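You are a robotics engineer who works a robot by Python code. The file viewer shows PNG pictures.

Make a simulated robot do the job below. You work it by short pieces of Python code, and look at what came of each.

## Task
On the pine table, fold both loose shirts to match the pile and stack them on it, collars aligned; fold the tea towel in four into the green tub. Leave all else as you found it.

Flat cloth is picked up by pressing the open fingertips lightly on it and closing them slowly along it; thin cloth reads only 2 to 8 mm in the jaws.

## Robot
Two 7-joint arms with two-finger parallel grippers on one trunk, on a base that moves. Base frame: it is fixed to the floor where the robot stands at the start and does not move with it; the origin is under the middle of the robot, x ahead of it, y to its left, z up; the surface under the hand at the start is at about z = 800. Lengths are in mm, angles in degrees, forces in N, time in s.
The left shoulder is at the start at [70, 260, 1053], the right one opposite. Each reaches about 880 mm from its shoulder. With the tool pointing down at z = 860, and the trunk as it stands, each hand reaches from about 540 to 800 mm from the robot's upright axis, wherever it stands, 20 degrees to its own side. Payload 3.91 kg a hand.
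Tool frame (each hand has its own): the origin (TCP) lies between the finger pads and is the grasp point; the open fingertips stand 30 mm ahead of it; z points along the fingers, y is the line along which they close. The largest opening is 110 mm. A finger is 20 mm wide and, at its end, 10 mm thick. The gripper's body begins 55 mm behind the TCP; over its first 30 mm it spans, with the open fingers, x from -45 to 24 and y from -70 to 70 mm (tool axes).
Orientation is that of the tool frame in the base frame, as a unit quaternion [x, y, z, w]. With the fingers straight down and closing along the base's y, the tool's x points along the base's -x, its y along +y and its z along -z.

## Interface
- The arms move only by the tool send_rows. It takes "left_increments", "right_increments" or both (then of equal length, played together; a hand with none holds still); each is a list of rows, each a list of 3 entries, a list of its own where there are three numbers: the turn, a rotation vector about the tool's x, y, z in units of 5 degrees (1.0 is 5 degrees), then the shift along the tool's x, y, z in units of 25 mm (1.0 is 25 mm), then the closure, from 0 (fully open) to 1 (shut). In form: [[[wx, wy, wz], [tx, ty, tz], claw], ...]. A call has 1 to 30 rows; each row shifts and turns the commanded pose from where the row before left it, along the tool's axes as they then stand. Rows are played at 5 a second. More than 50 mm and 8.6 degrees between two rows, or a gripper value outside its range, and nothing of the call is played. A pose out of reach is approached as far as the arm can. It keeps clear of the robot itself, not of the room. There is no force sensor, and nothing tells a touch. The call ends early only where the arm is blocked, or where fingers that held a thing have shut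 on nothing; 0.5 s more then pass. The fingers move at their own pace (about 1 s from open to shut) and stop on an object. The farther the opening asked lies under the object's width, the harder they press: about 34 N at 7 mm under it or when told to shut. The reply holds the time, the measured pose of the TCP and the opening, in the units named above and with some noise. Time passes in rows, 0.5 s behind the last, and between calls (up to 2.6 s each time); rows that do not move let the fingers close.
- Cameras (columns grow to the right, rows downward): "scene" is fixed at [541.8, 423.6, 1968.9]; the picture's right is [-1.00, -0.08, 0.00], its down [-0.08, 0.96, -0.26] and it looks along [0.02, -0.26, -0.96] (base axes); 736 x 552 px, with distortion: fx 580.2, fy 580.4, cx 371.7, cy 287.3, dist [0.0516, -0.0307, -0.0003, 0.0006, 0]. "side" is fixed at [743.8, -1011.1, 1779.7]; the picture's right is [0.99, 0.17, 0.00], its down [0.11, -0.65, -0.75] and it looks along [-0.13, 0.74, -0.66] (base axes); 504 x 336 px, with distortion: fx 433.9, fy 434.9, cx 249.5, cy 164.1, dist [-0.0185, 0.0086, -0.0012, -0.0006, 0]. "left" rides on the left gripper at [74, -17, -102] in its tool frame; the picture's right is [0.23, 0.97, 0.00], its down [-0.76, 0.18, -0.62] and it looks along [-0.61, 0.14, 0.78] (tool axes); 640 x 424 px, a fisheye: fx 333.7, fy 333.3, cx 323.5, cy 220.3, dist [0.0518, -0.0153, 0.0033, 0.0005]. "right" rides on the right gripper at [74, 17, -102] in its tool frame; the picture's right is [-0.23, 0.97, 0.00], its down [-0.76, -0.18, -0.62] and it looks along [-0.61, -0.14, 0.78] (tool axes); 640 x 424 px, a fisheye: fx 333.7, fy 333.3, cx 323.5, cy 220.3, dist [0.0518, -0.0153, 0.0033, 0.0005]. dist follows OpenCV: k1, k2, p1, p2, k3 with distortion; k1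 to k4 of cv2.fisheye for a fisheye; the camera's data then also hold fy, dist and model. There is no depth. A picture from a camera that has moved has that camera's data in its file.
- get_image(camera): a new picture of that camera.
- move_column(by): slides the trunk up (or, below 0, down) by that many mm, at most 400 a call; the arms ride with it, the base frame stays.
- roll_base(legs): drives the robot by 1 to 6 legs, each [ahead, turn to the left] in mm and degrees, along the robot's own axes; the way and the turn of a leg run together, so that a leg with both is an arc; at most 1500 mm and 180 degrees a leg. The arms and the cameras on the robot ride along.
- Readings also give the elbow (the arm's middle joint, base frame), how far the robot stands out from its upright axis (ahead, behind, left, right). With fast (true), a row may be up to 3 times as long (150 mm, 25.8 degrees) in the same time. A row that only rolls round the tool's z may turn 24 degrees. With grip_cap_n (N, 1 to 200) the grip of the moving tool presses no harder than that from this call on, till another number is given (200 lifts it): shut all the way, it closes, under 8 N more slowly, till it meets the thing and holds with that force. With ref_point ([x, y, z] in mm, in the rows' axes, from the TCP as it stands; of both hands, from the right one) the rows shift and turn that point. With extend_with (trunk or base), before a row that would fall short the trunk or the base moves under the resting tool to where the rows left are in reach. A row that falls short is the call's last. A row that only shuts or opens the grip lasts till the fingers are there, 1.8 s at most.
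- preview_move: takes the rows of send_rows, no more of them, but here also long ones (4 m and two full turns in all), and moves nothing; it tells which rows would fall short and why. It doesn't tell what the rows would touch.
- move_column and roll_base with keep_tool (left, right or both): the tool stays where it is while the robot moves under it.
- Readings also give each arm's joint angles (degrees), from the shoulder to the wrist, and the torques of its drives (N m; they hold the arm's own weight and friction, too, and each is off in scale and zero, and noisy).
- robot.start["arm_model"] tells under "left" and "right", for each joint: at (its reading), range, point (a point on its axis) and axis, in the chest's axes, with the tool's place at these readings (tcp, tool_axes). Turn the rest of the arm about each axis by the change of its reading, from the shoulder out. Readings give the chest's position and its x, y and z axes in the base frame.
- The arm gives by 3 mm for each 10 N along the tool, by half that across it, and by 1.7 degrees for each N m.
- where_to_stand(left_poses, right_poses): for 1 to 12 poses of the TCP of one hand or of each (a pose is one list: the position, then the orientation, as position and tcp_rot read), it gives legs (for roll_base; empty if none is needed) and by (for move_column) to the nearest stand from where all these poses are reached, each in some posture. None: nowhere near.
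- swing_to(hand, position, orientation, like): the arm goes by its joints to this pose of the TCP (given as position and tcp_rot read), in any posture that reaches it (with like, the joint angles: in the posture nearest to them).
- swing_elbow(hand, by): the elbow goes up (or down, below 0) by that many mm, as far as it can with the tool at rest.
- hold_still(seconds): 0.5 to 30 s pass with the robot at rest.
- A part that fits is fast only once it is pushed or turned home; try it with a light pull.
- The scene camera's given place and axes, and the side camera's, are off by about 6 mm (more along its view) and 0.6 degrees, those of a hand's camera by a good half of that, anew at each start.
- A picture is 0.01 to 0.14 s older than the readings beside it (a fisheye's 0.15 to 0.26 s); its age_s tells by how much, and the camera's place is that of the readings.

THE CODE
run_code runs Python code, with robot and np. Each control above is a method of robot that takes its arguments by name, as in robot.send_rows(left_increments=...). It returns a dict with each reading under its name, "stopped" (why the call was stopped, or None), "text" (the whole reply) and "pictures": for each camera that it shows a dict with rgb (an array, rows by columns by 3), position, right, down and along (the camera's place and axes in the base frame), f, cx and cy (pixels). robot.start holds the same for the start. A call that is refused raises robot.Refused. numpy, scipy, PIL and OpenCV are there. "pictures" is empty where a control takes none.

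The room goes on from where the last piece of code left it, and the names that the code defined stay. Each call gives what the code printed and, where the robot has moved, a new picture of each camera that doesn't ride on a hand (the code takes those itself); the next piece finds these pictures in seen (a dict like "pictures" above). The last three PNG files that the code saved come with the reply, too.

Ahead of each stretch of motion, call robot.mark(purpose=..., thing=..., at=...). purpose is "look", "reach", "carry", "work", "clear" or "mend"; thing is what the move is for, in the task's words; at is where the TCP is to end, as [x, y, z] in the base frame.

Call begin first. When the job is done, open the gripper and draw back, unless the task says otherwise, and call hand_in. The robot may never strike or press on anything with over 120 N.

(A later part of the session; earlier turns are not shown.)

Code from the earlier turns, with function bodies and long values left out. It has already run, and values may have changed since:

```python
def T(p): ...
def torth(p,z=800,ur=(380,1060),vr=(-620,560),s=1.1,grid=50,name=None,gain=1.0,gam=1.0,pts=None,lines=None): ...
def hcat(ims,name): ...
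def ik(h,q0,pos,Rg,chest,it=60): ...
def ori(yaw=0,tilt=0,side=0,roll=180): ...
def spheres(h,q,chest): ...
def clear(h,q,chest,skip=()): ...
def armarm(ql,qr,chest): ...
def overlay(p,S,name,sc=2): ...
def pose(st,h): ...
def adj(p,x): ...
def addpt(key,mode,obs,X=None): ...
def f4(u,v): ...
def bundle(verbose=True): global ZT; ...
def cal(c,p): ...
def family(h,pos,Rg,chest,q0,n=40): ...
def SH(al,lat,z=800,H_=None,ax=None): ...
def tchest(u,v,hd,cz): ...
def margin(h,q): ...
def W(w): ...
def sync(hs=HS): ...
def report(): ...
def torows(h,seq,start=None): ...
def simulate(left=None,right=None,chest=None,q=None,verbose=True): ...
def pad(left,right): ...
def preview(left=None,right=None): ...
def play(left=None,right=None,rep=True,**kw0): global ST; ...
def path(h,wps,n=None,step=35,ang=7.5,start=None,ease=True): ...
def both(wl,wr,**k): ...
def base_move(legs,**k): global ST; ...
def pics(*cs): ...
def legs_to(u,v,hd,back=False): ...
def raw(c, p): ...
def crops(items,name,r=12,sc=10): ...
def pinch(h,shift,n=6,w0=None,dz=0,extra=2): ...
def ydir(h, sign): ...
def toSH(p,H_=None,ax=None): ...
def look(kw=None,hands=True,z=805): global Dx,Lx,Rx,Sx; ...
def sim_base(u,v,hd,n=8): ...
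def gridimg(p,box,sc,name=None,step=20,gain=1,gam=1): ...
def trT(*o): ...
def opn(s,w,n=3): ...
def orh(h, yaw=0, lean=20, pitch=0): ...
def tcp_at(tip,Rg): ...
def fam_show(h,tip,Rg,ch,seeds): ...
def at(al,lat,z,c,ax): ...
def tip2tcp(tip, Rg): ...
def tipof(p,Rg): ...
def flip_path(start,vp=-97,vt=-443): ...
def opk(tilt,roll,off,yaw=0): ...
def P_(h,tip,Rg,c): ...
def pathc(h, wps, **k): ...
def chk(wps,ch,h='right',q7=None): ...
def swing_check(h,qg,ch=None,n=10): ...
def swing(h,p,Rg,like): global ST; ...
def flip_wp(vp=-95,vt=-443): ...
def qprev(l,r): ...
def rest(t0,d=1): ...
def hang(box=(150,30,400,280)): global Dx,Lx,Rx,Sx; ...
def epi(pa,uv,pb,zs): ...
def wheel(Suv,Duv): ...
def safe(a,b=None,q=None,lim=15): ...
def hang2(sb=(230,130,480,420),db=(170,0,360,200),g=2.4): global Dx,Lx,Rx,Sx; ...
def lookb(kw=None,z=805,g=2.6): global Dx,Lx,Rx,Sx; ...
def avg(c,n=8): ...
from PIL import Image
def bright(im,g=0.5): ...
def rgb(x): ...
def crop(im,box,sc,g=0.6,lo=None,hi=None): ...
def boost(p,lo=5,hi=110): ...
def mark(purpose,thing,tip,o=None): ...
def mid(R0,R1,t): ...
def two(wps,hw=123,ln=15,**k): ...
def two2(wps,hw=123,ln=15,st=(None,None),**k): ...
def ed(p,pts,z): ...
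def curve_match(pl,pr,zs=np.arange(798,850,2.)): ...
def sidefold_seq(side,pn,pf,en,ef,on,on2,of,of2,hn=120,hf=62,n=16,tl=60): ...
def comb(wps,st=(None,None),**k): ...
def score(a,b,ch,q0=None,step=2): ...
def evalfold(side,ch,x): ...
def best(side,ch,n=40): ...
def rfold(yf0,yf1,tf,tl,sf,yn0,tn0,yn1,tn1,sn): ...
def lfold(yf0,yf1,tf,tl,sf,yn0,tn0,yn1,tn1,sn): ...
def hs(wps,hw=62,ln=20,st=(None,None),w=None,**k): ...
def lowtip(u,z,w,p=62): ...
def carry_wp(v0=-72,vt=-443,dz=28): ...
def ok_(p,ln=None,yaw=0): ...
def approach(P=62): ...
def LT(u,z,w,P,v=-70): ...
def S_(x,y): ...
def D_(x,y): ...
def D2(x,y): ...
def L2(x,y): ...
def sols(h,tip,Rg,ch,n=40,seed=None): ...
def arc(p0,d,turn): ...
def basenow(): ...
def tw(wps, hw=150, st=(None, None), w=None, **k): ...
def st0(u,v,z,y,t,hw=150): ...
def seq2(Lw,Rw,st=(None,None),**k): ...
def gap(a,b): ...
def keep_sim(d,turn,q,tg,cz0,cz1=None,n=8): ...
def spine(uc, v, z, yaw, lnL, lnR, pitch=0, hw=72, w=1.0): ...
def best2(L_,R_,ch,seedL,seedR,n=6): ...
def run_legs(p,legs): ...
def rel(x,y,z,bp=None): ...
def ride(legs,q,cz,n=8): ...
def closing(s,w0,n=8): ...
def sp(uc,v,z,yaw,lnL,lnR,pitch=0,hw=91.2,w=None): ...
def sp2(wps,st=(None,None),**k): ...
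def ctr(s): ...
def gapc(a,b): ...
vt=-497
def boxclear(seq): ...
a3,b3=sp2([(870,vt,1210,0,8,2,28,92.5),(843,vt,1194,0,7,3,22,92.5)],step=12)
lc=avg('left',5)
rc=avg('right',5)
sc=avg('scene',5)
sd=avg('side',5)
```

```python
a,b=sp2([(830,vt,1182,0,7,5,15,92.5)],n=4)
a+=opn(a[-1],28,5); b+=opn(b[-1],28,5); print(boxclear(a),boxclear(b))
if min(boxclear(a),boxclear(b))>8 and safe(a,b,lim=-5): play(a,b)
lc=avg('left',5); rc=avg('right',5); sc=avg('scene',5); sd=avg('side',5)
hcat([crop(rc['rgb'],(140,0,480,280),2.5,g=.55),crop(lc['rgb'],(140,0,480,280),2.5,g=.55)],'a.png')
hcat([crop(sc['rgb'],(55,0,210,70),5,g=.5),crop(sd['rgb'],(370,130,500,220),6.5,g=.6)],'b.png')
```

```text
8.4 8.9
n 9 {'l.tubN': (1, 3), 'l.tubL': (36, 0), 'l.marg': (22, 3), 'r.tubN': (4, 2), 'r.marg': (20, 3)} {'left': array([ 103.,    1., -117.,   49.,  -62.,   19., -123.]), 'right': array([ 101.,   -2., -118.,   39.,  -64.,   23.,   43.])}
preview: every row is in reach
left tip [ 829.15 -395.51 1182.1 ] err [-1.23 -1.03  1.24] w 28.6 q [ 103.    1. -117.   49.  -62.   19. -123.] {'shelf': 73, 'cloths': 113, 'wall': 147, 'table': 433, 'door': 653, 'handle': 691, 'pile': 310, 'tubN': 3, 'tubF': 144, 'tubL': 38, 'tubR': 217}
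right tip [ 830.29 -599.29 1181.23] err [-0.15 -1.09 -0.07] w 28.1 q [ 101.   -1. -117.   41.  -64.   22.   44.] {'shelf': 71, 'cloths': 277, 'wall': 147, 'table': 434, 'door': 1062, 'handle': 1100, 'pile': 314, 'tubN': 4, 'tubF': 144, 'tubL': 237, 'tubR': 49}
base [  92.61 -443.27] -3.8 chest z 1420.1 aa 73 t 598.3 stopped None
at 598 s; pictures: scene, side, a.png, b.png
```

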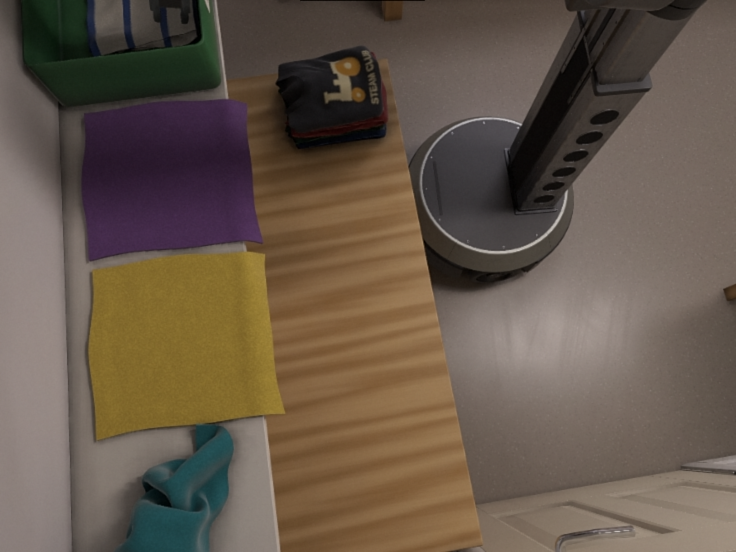

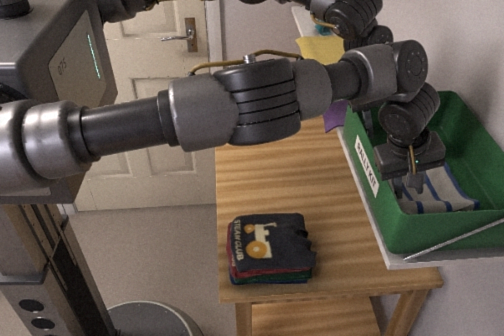

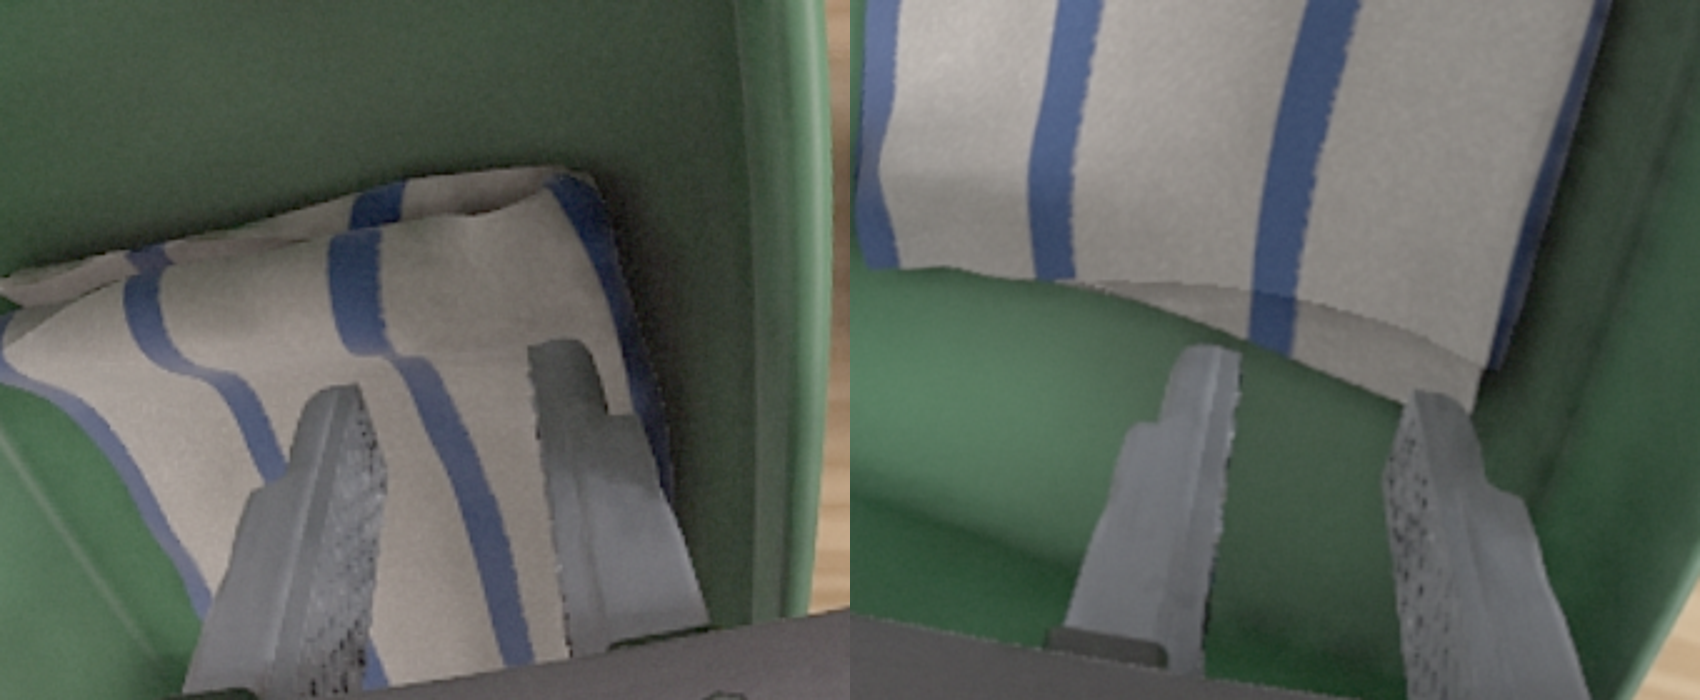

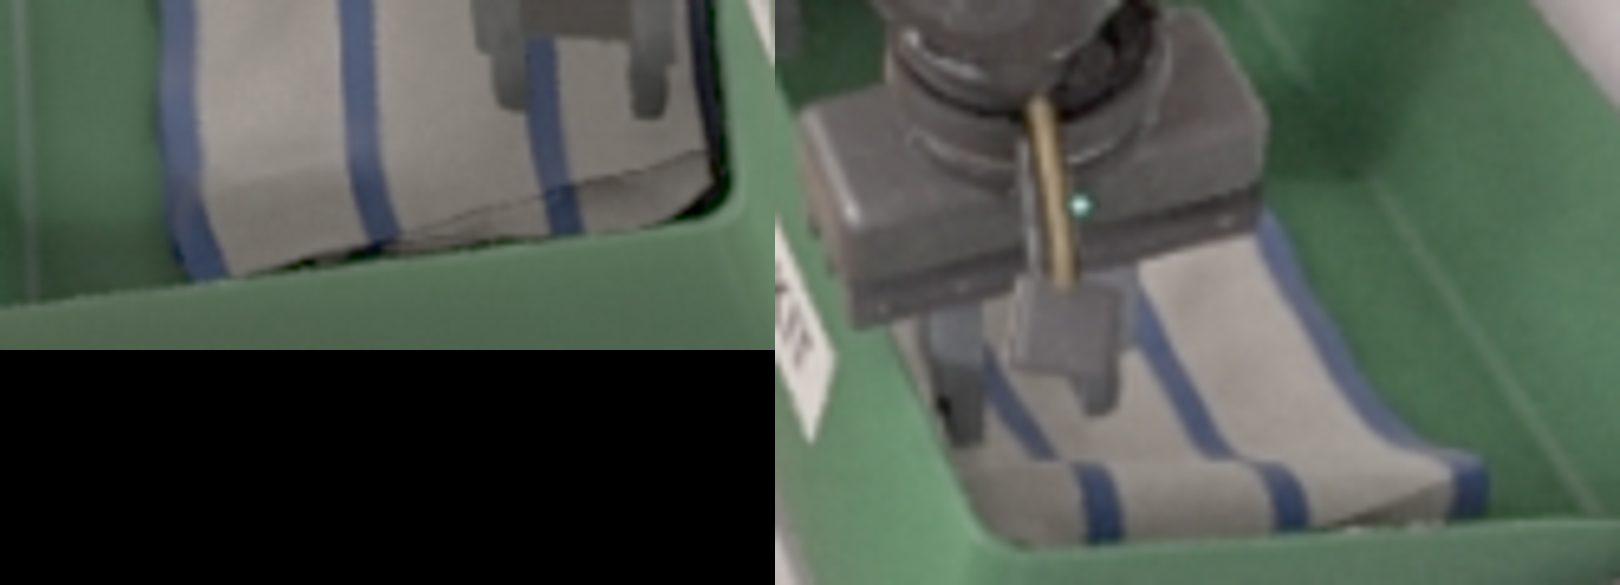

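```python
a,b=sp2([(838,vt,1235,0,7,6,19,93,W(30)),(845,vt,1300,0,8,8,26,95,W(34))],step=28)
print(boxclear(a),boxclear(b))
mark('clear','tea towel',ctr(b[-1]),b[-1][1])
if min(boxclear(a),boxclear(b))>8 and safe(a,b,lim=-5): play(a,b)
lc=avg('left',6); rc=avg('right',6); sc=avg('scene',6); sd=avg('side',6)
hcat([crop(lc['rgb'],(100,0,520,300),2,g=.6),crop(rc['rgb'],(100,0,520,300),2,g=.6)],'a.png')
hcat([torth(p_,1134,(760,1040),(-700,-310),1.45,20,gam=.6) for p_ in (lc,rc,sd)],'b.png')
crop(sd['rgb'],(345,100,504,230),7,g=.65).save('c.png')
```

```text
15.8 15.9
n 5 {'l.tubN': (17, 0), 'l.tubL': (45, 0), 'l.marg': (21, 1), 'r.tubN': (20, 0), 'r.marg': (20, 0)} {'left': array([ 113.,    5., -113.,   59.,  -63.,   13., -120.]), 'right': array([ 111.,    6., -110.,   53.,  -63.,   15.,   47.])}
preview: every row is in reach
left tip [ 843.77 -393.51 1299.76] err [-1.89 -1.35  1.  ] w 32.5 q [ 113.    5. -113.   59.  -63.   13. -119.] {'shelf': 187, 'cloths': 207, 'wall': 154, 'table': 534, 'door': 650, 'handle': 691, 'pile': 422, 'tubN': 98, 'tubF': 199, 'tubL': 112, 'tubR': 284}
right tip [ 844.08 -602.81 1299.31] err [-1.47 -0.98  0.6 ] w 33.0 q [ 112.    7. -112.   54.  -62.   16.   48.] {'shelf': 188, 'cloths': 338, 'wall': 154, 'table': 538, 'door': 1086, 'handle': 1131, 'pile': 427, 'tubN': 99, 'tubF': 198, 'tubL': 275, 'tubR': 118}
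base [  92.61 -443.27] -3.8 chest z 1420.6 aa 85 t 600.4 stopped None
at 600 s; pictures: scene, side, a.png, b.png, c.png
```

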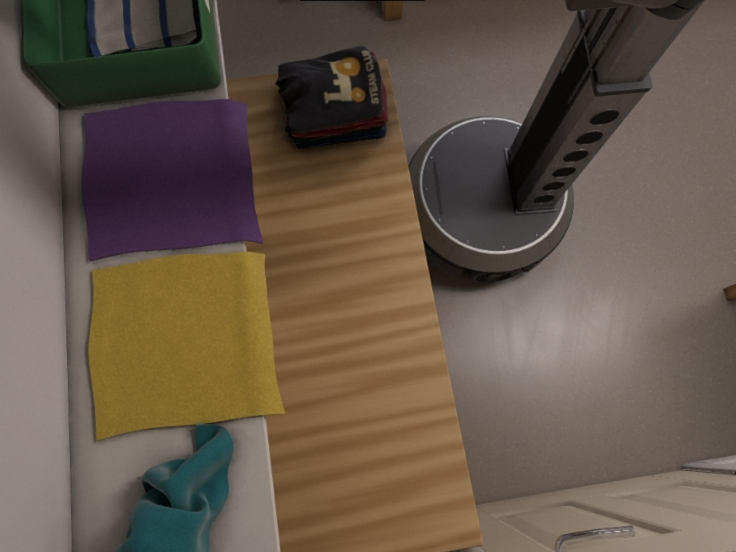

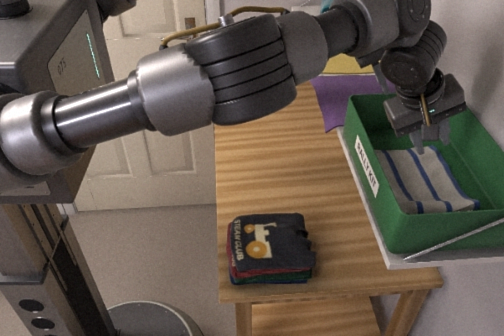

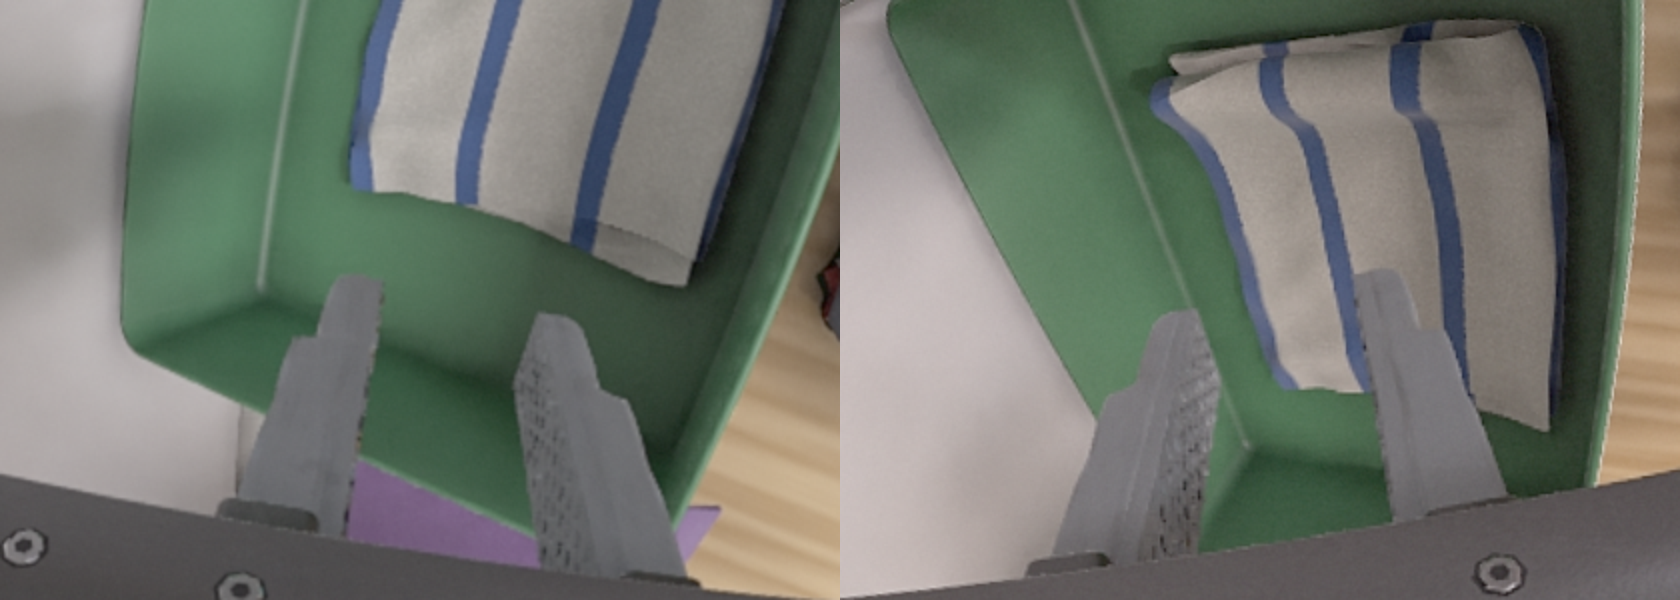

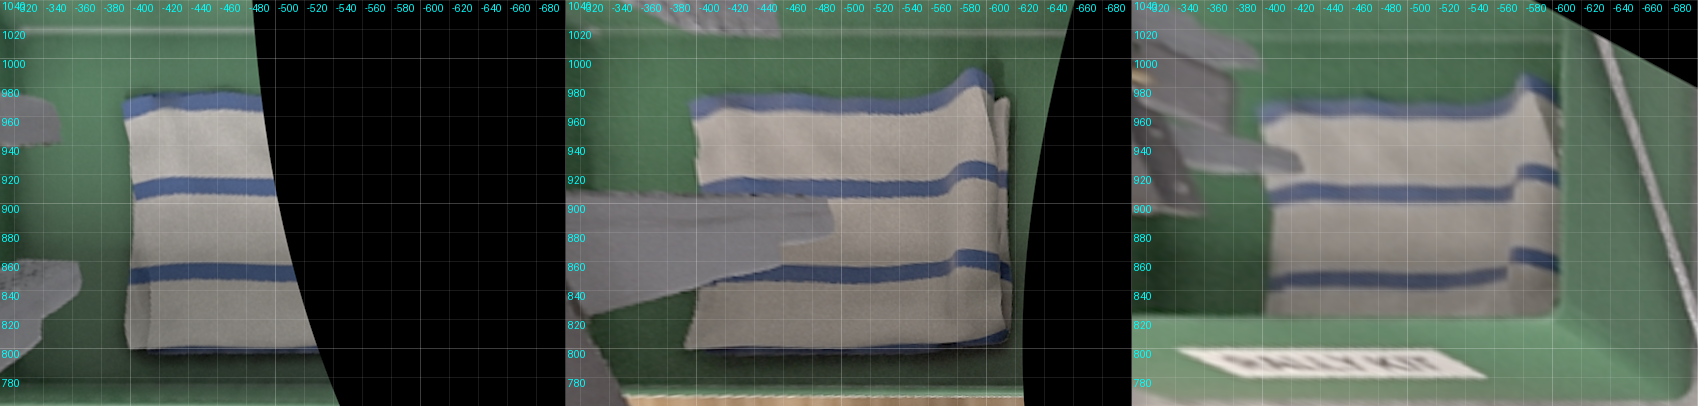

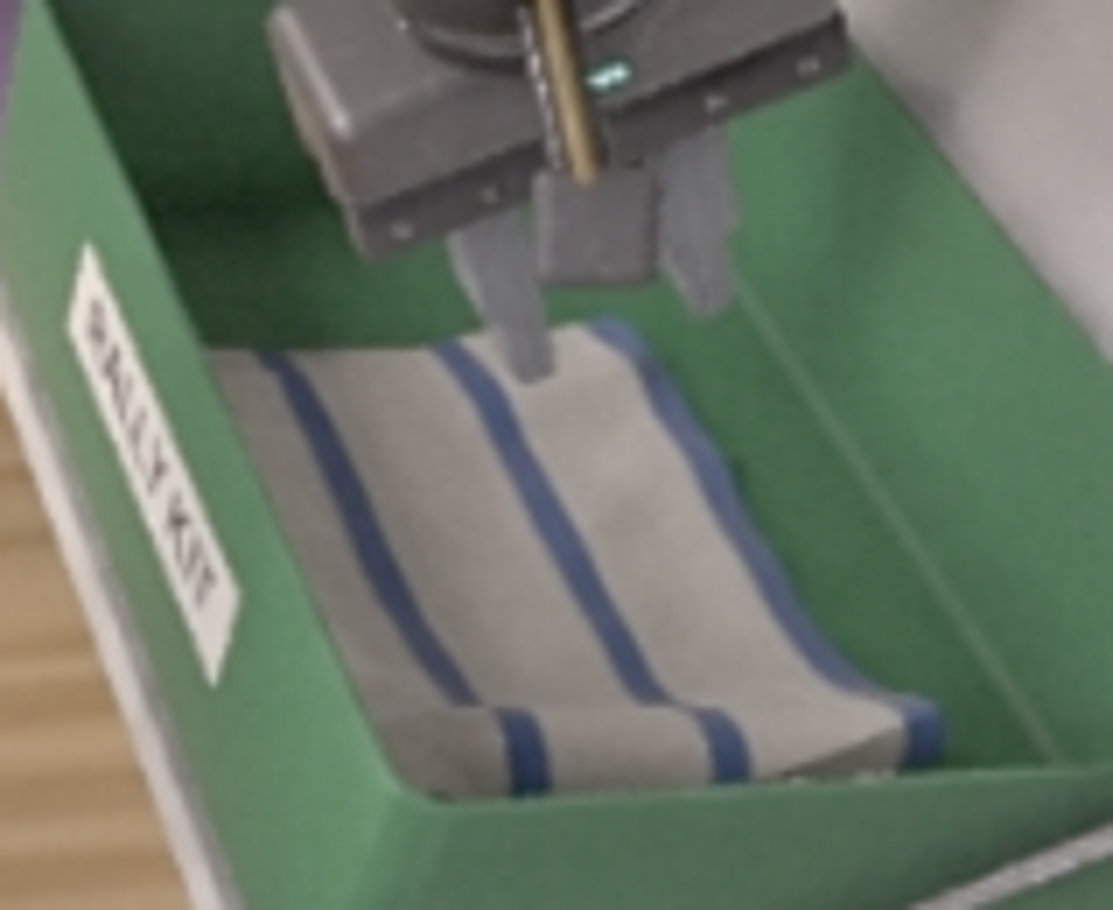

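```python
print('fold top far',trT((sd,(475,200.3)),(rc,(259,53))),'stripe2',trT((sd,(447,201.2)),(rc,(316,52))),'stripe3',trT((sd,(418,201.2)),(rc,(383,50))))
print('flat part',trT((sd,(408.5,148.5)),(lc,(333,102))))
hcat([gridimg(rc,(240,0,470,110),5,gam=.6)],'a.png')
```

```text
fold top far (array([ 967.3, -598.6, 1156.8]), [2.1, 2.1]) stripe2 (array([ 915.2, -590.1, 1148.9]), [1.3, 1.3]) stripe3 (array([ 854.4, -589.9, 1153.4]), [1.3, 1.3])
flat part (array([ 907.8, -401.3, 1130.7]), [0.6, 0.6])
at 600 s; pictures: a.png
```

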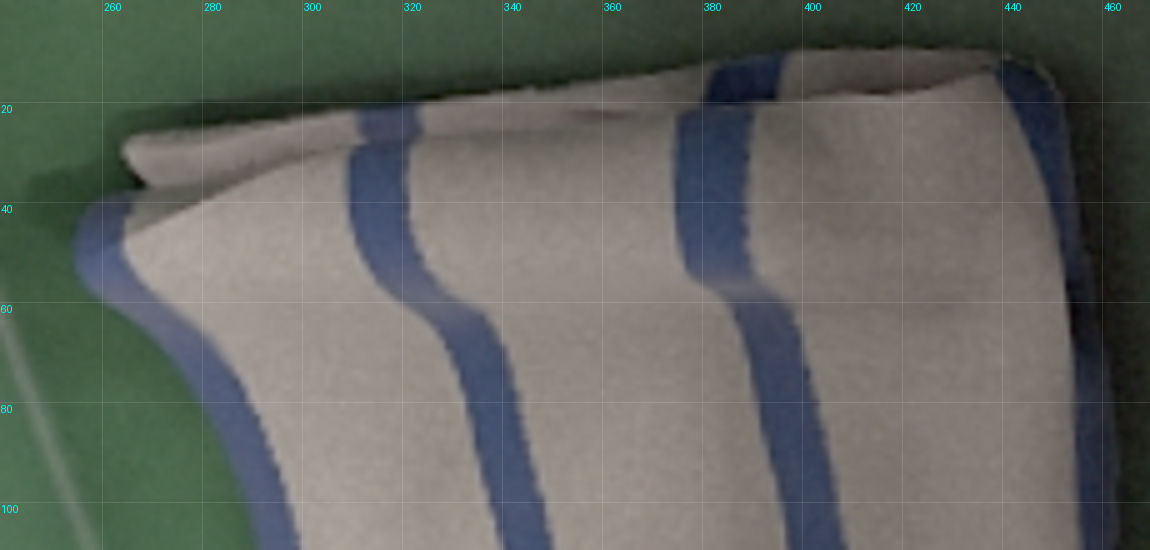

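```python
a,b=sp2([(790,-490,1335,0,10,10,32,100,W(45)),(665,-475,1300,-2,12,12,32,112,W(70))],step=32)
print(boxclear(a),boxclear(b))
mark('clear','tea towel and green tub',ctr(b[-1]),b[-1][1])
if min(boxclear(a),boxclear(b))>20 and safe(a,b,lim=20): play(a,b)
lc=avg('left',6); rc=avg('right',6); sc=avg('scene',6); sd=avg('side',6)
hcat([crop(lc['rgb'],(0,0,640,424),1.3,g=.6),crop(rc['rgb'],(0,0,640,424),1.3,g=.6)],'a.png')
hcat([torth(p_,895,(440,740),(-570,-320),2.2,20,gam=.5) for p_ in (lc,rc,sc)],'b.png')
S0=robot.start['pictures']
hcat([Image.fromarray(S0['scene']['rgb']),Image.fromarray(sc['rgb'].astype(np.uint8))],'c.png')
```

```text
74.0 74.1
n 8 {'l.marg': (17, 6), 'r.marg': (16, 7)} {'left': array([ 120.,   26., -104.,  119.,  -67.,   -9.,  -89.]), 'right': array([ 117.,   27., -100.,  116.,  -68.,   -9.,   85.])}
preview: every row is in reach
left tip [ 669.15 -354.61 1298.98] err [-1.23 -1.35  0.71] w 69.4 q [ 121.   26. -105.  119.  -66.   -9.  -88.] {'shelf': 212, 'cloths': 203, 'wall': 339, 'table': 523, 'door': 516, 'handle': 688, 'pile': 401, 'tubN': 136, 'tubF': 366, 'tubL': 141, 'tubR': 348}
right tip [ 661.37 -598.31 1298.02] err [-0.42 -1.55 -0.19] w 70.2 q [ 117.   27. -100.  116.  -68.   -9.   85.] {'shelf': 215, 'cloths': 343, 'wall': 349, 'table': 528, 'door': 1087, 'handle': 1082, 'pile': 405, 'tubN': 142, 'tubF': 373, 'tubL': 302, 'tubR': 167}
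base [  92.61 -443.27] -3.8 chest z 1419.9 aa 135 t 603.3 stopped None
at 603 s; pictures: scene, side, a.png, b.png, c.png
```

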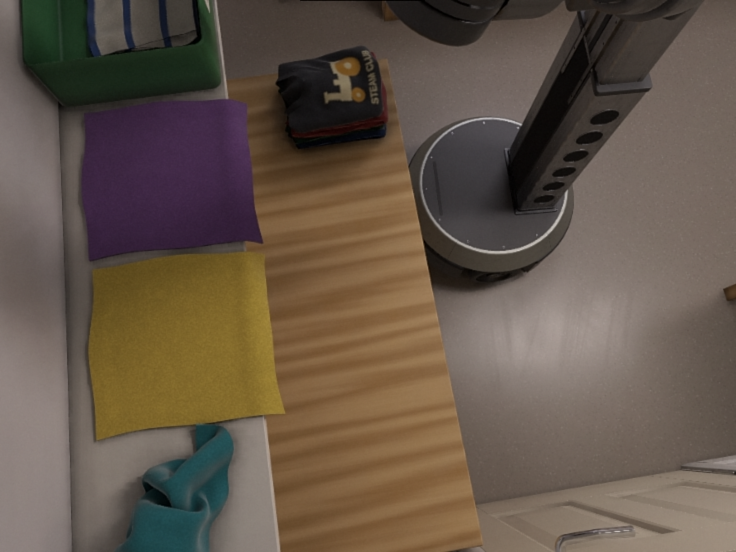

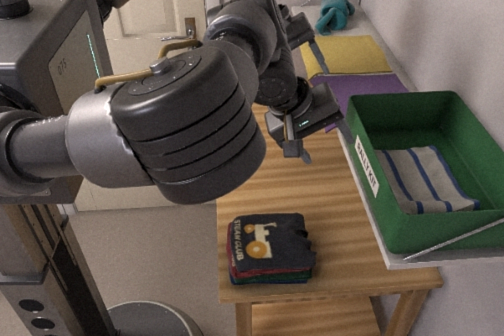

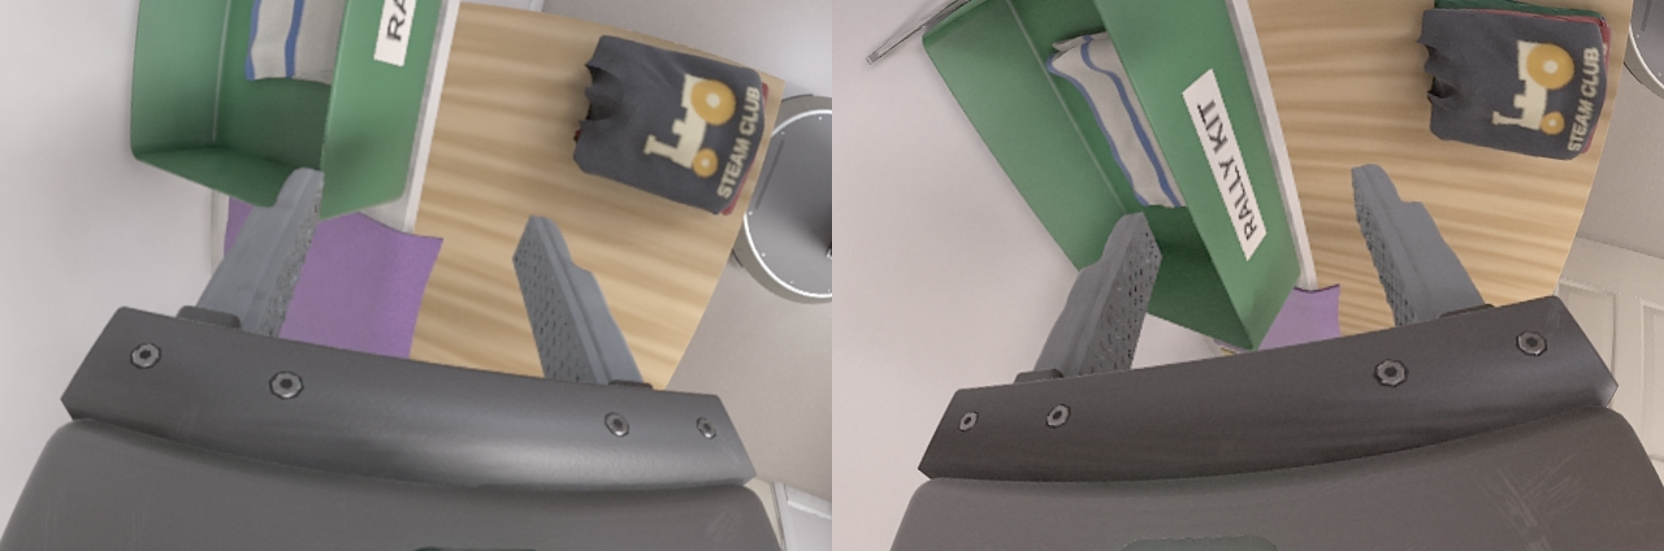

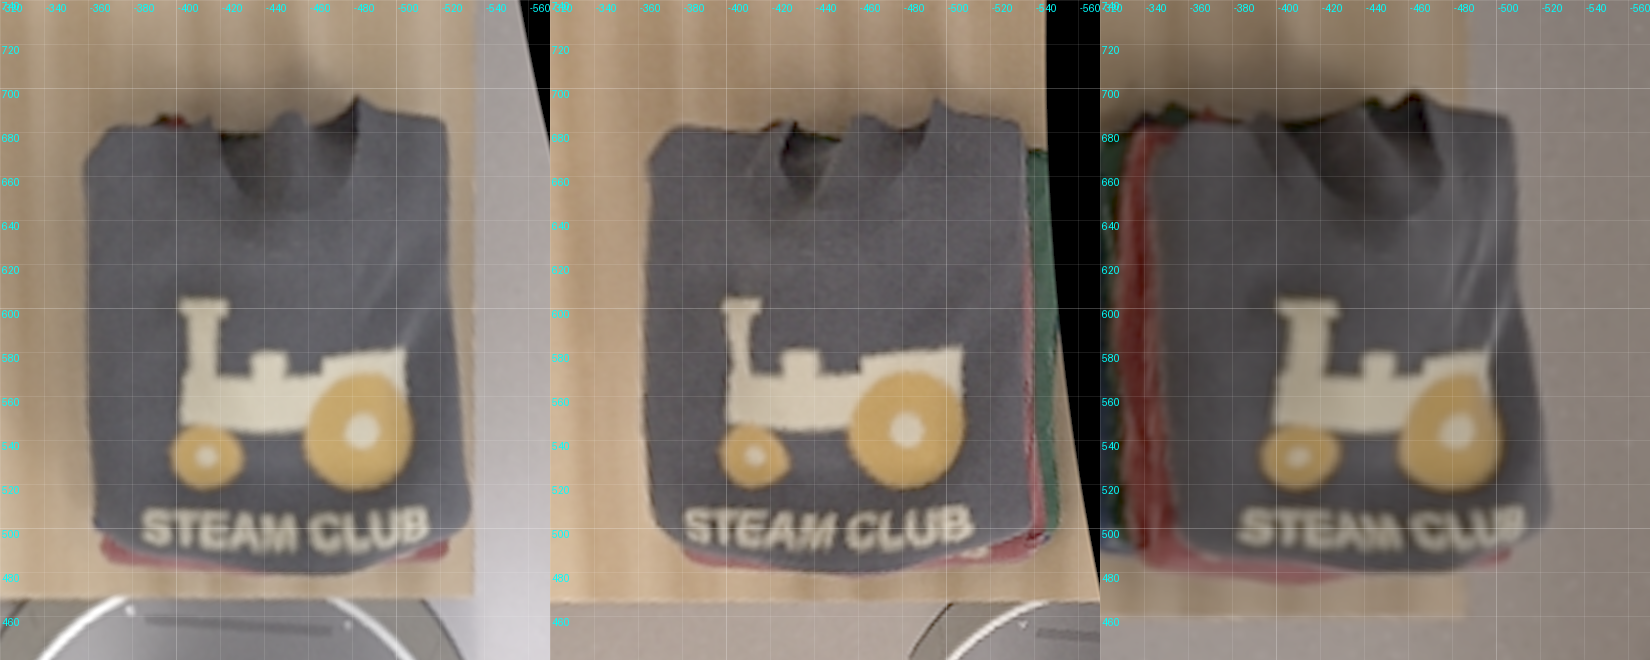

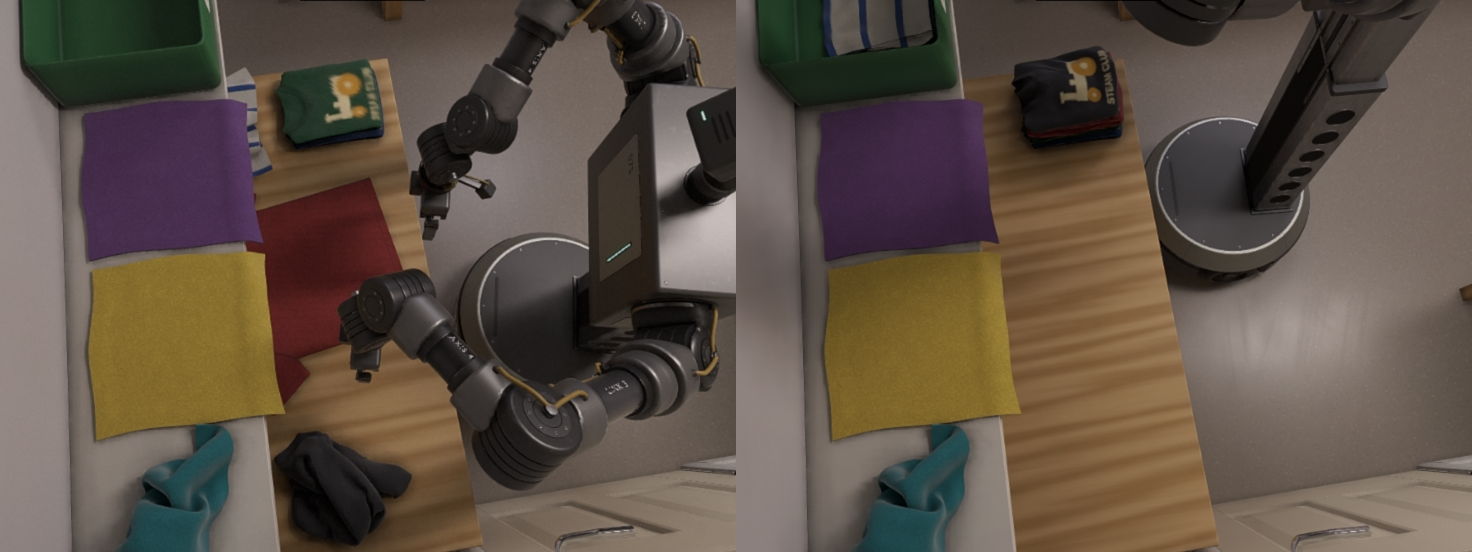

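Request:
hand_in()

```text
Handed in.
```

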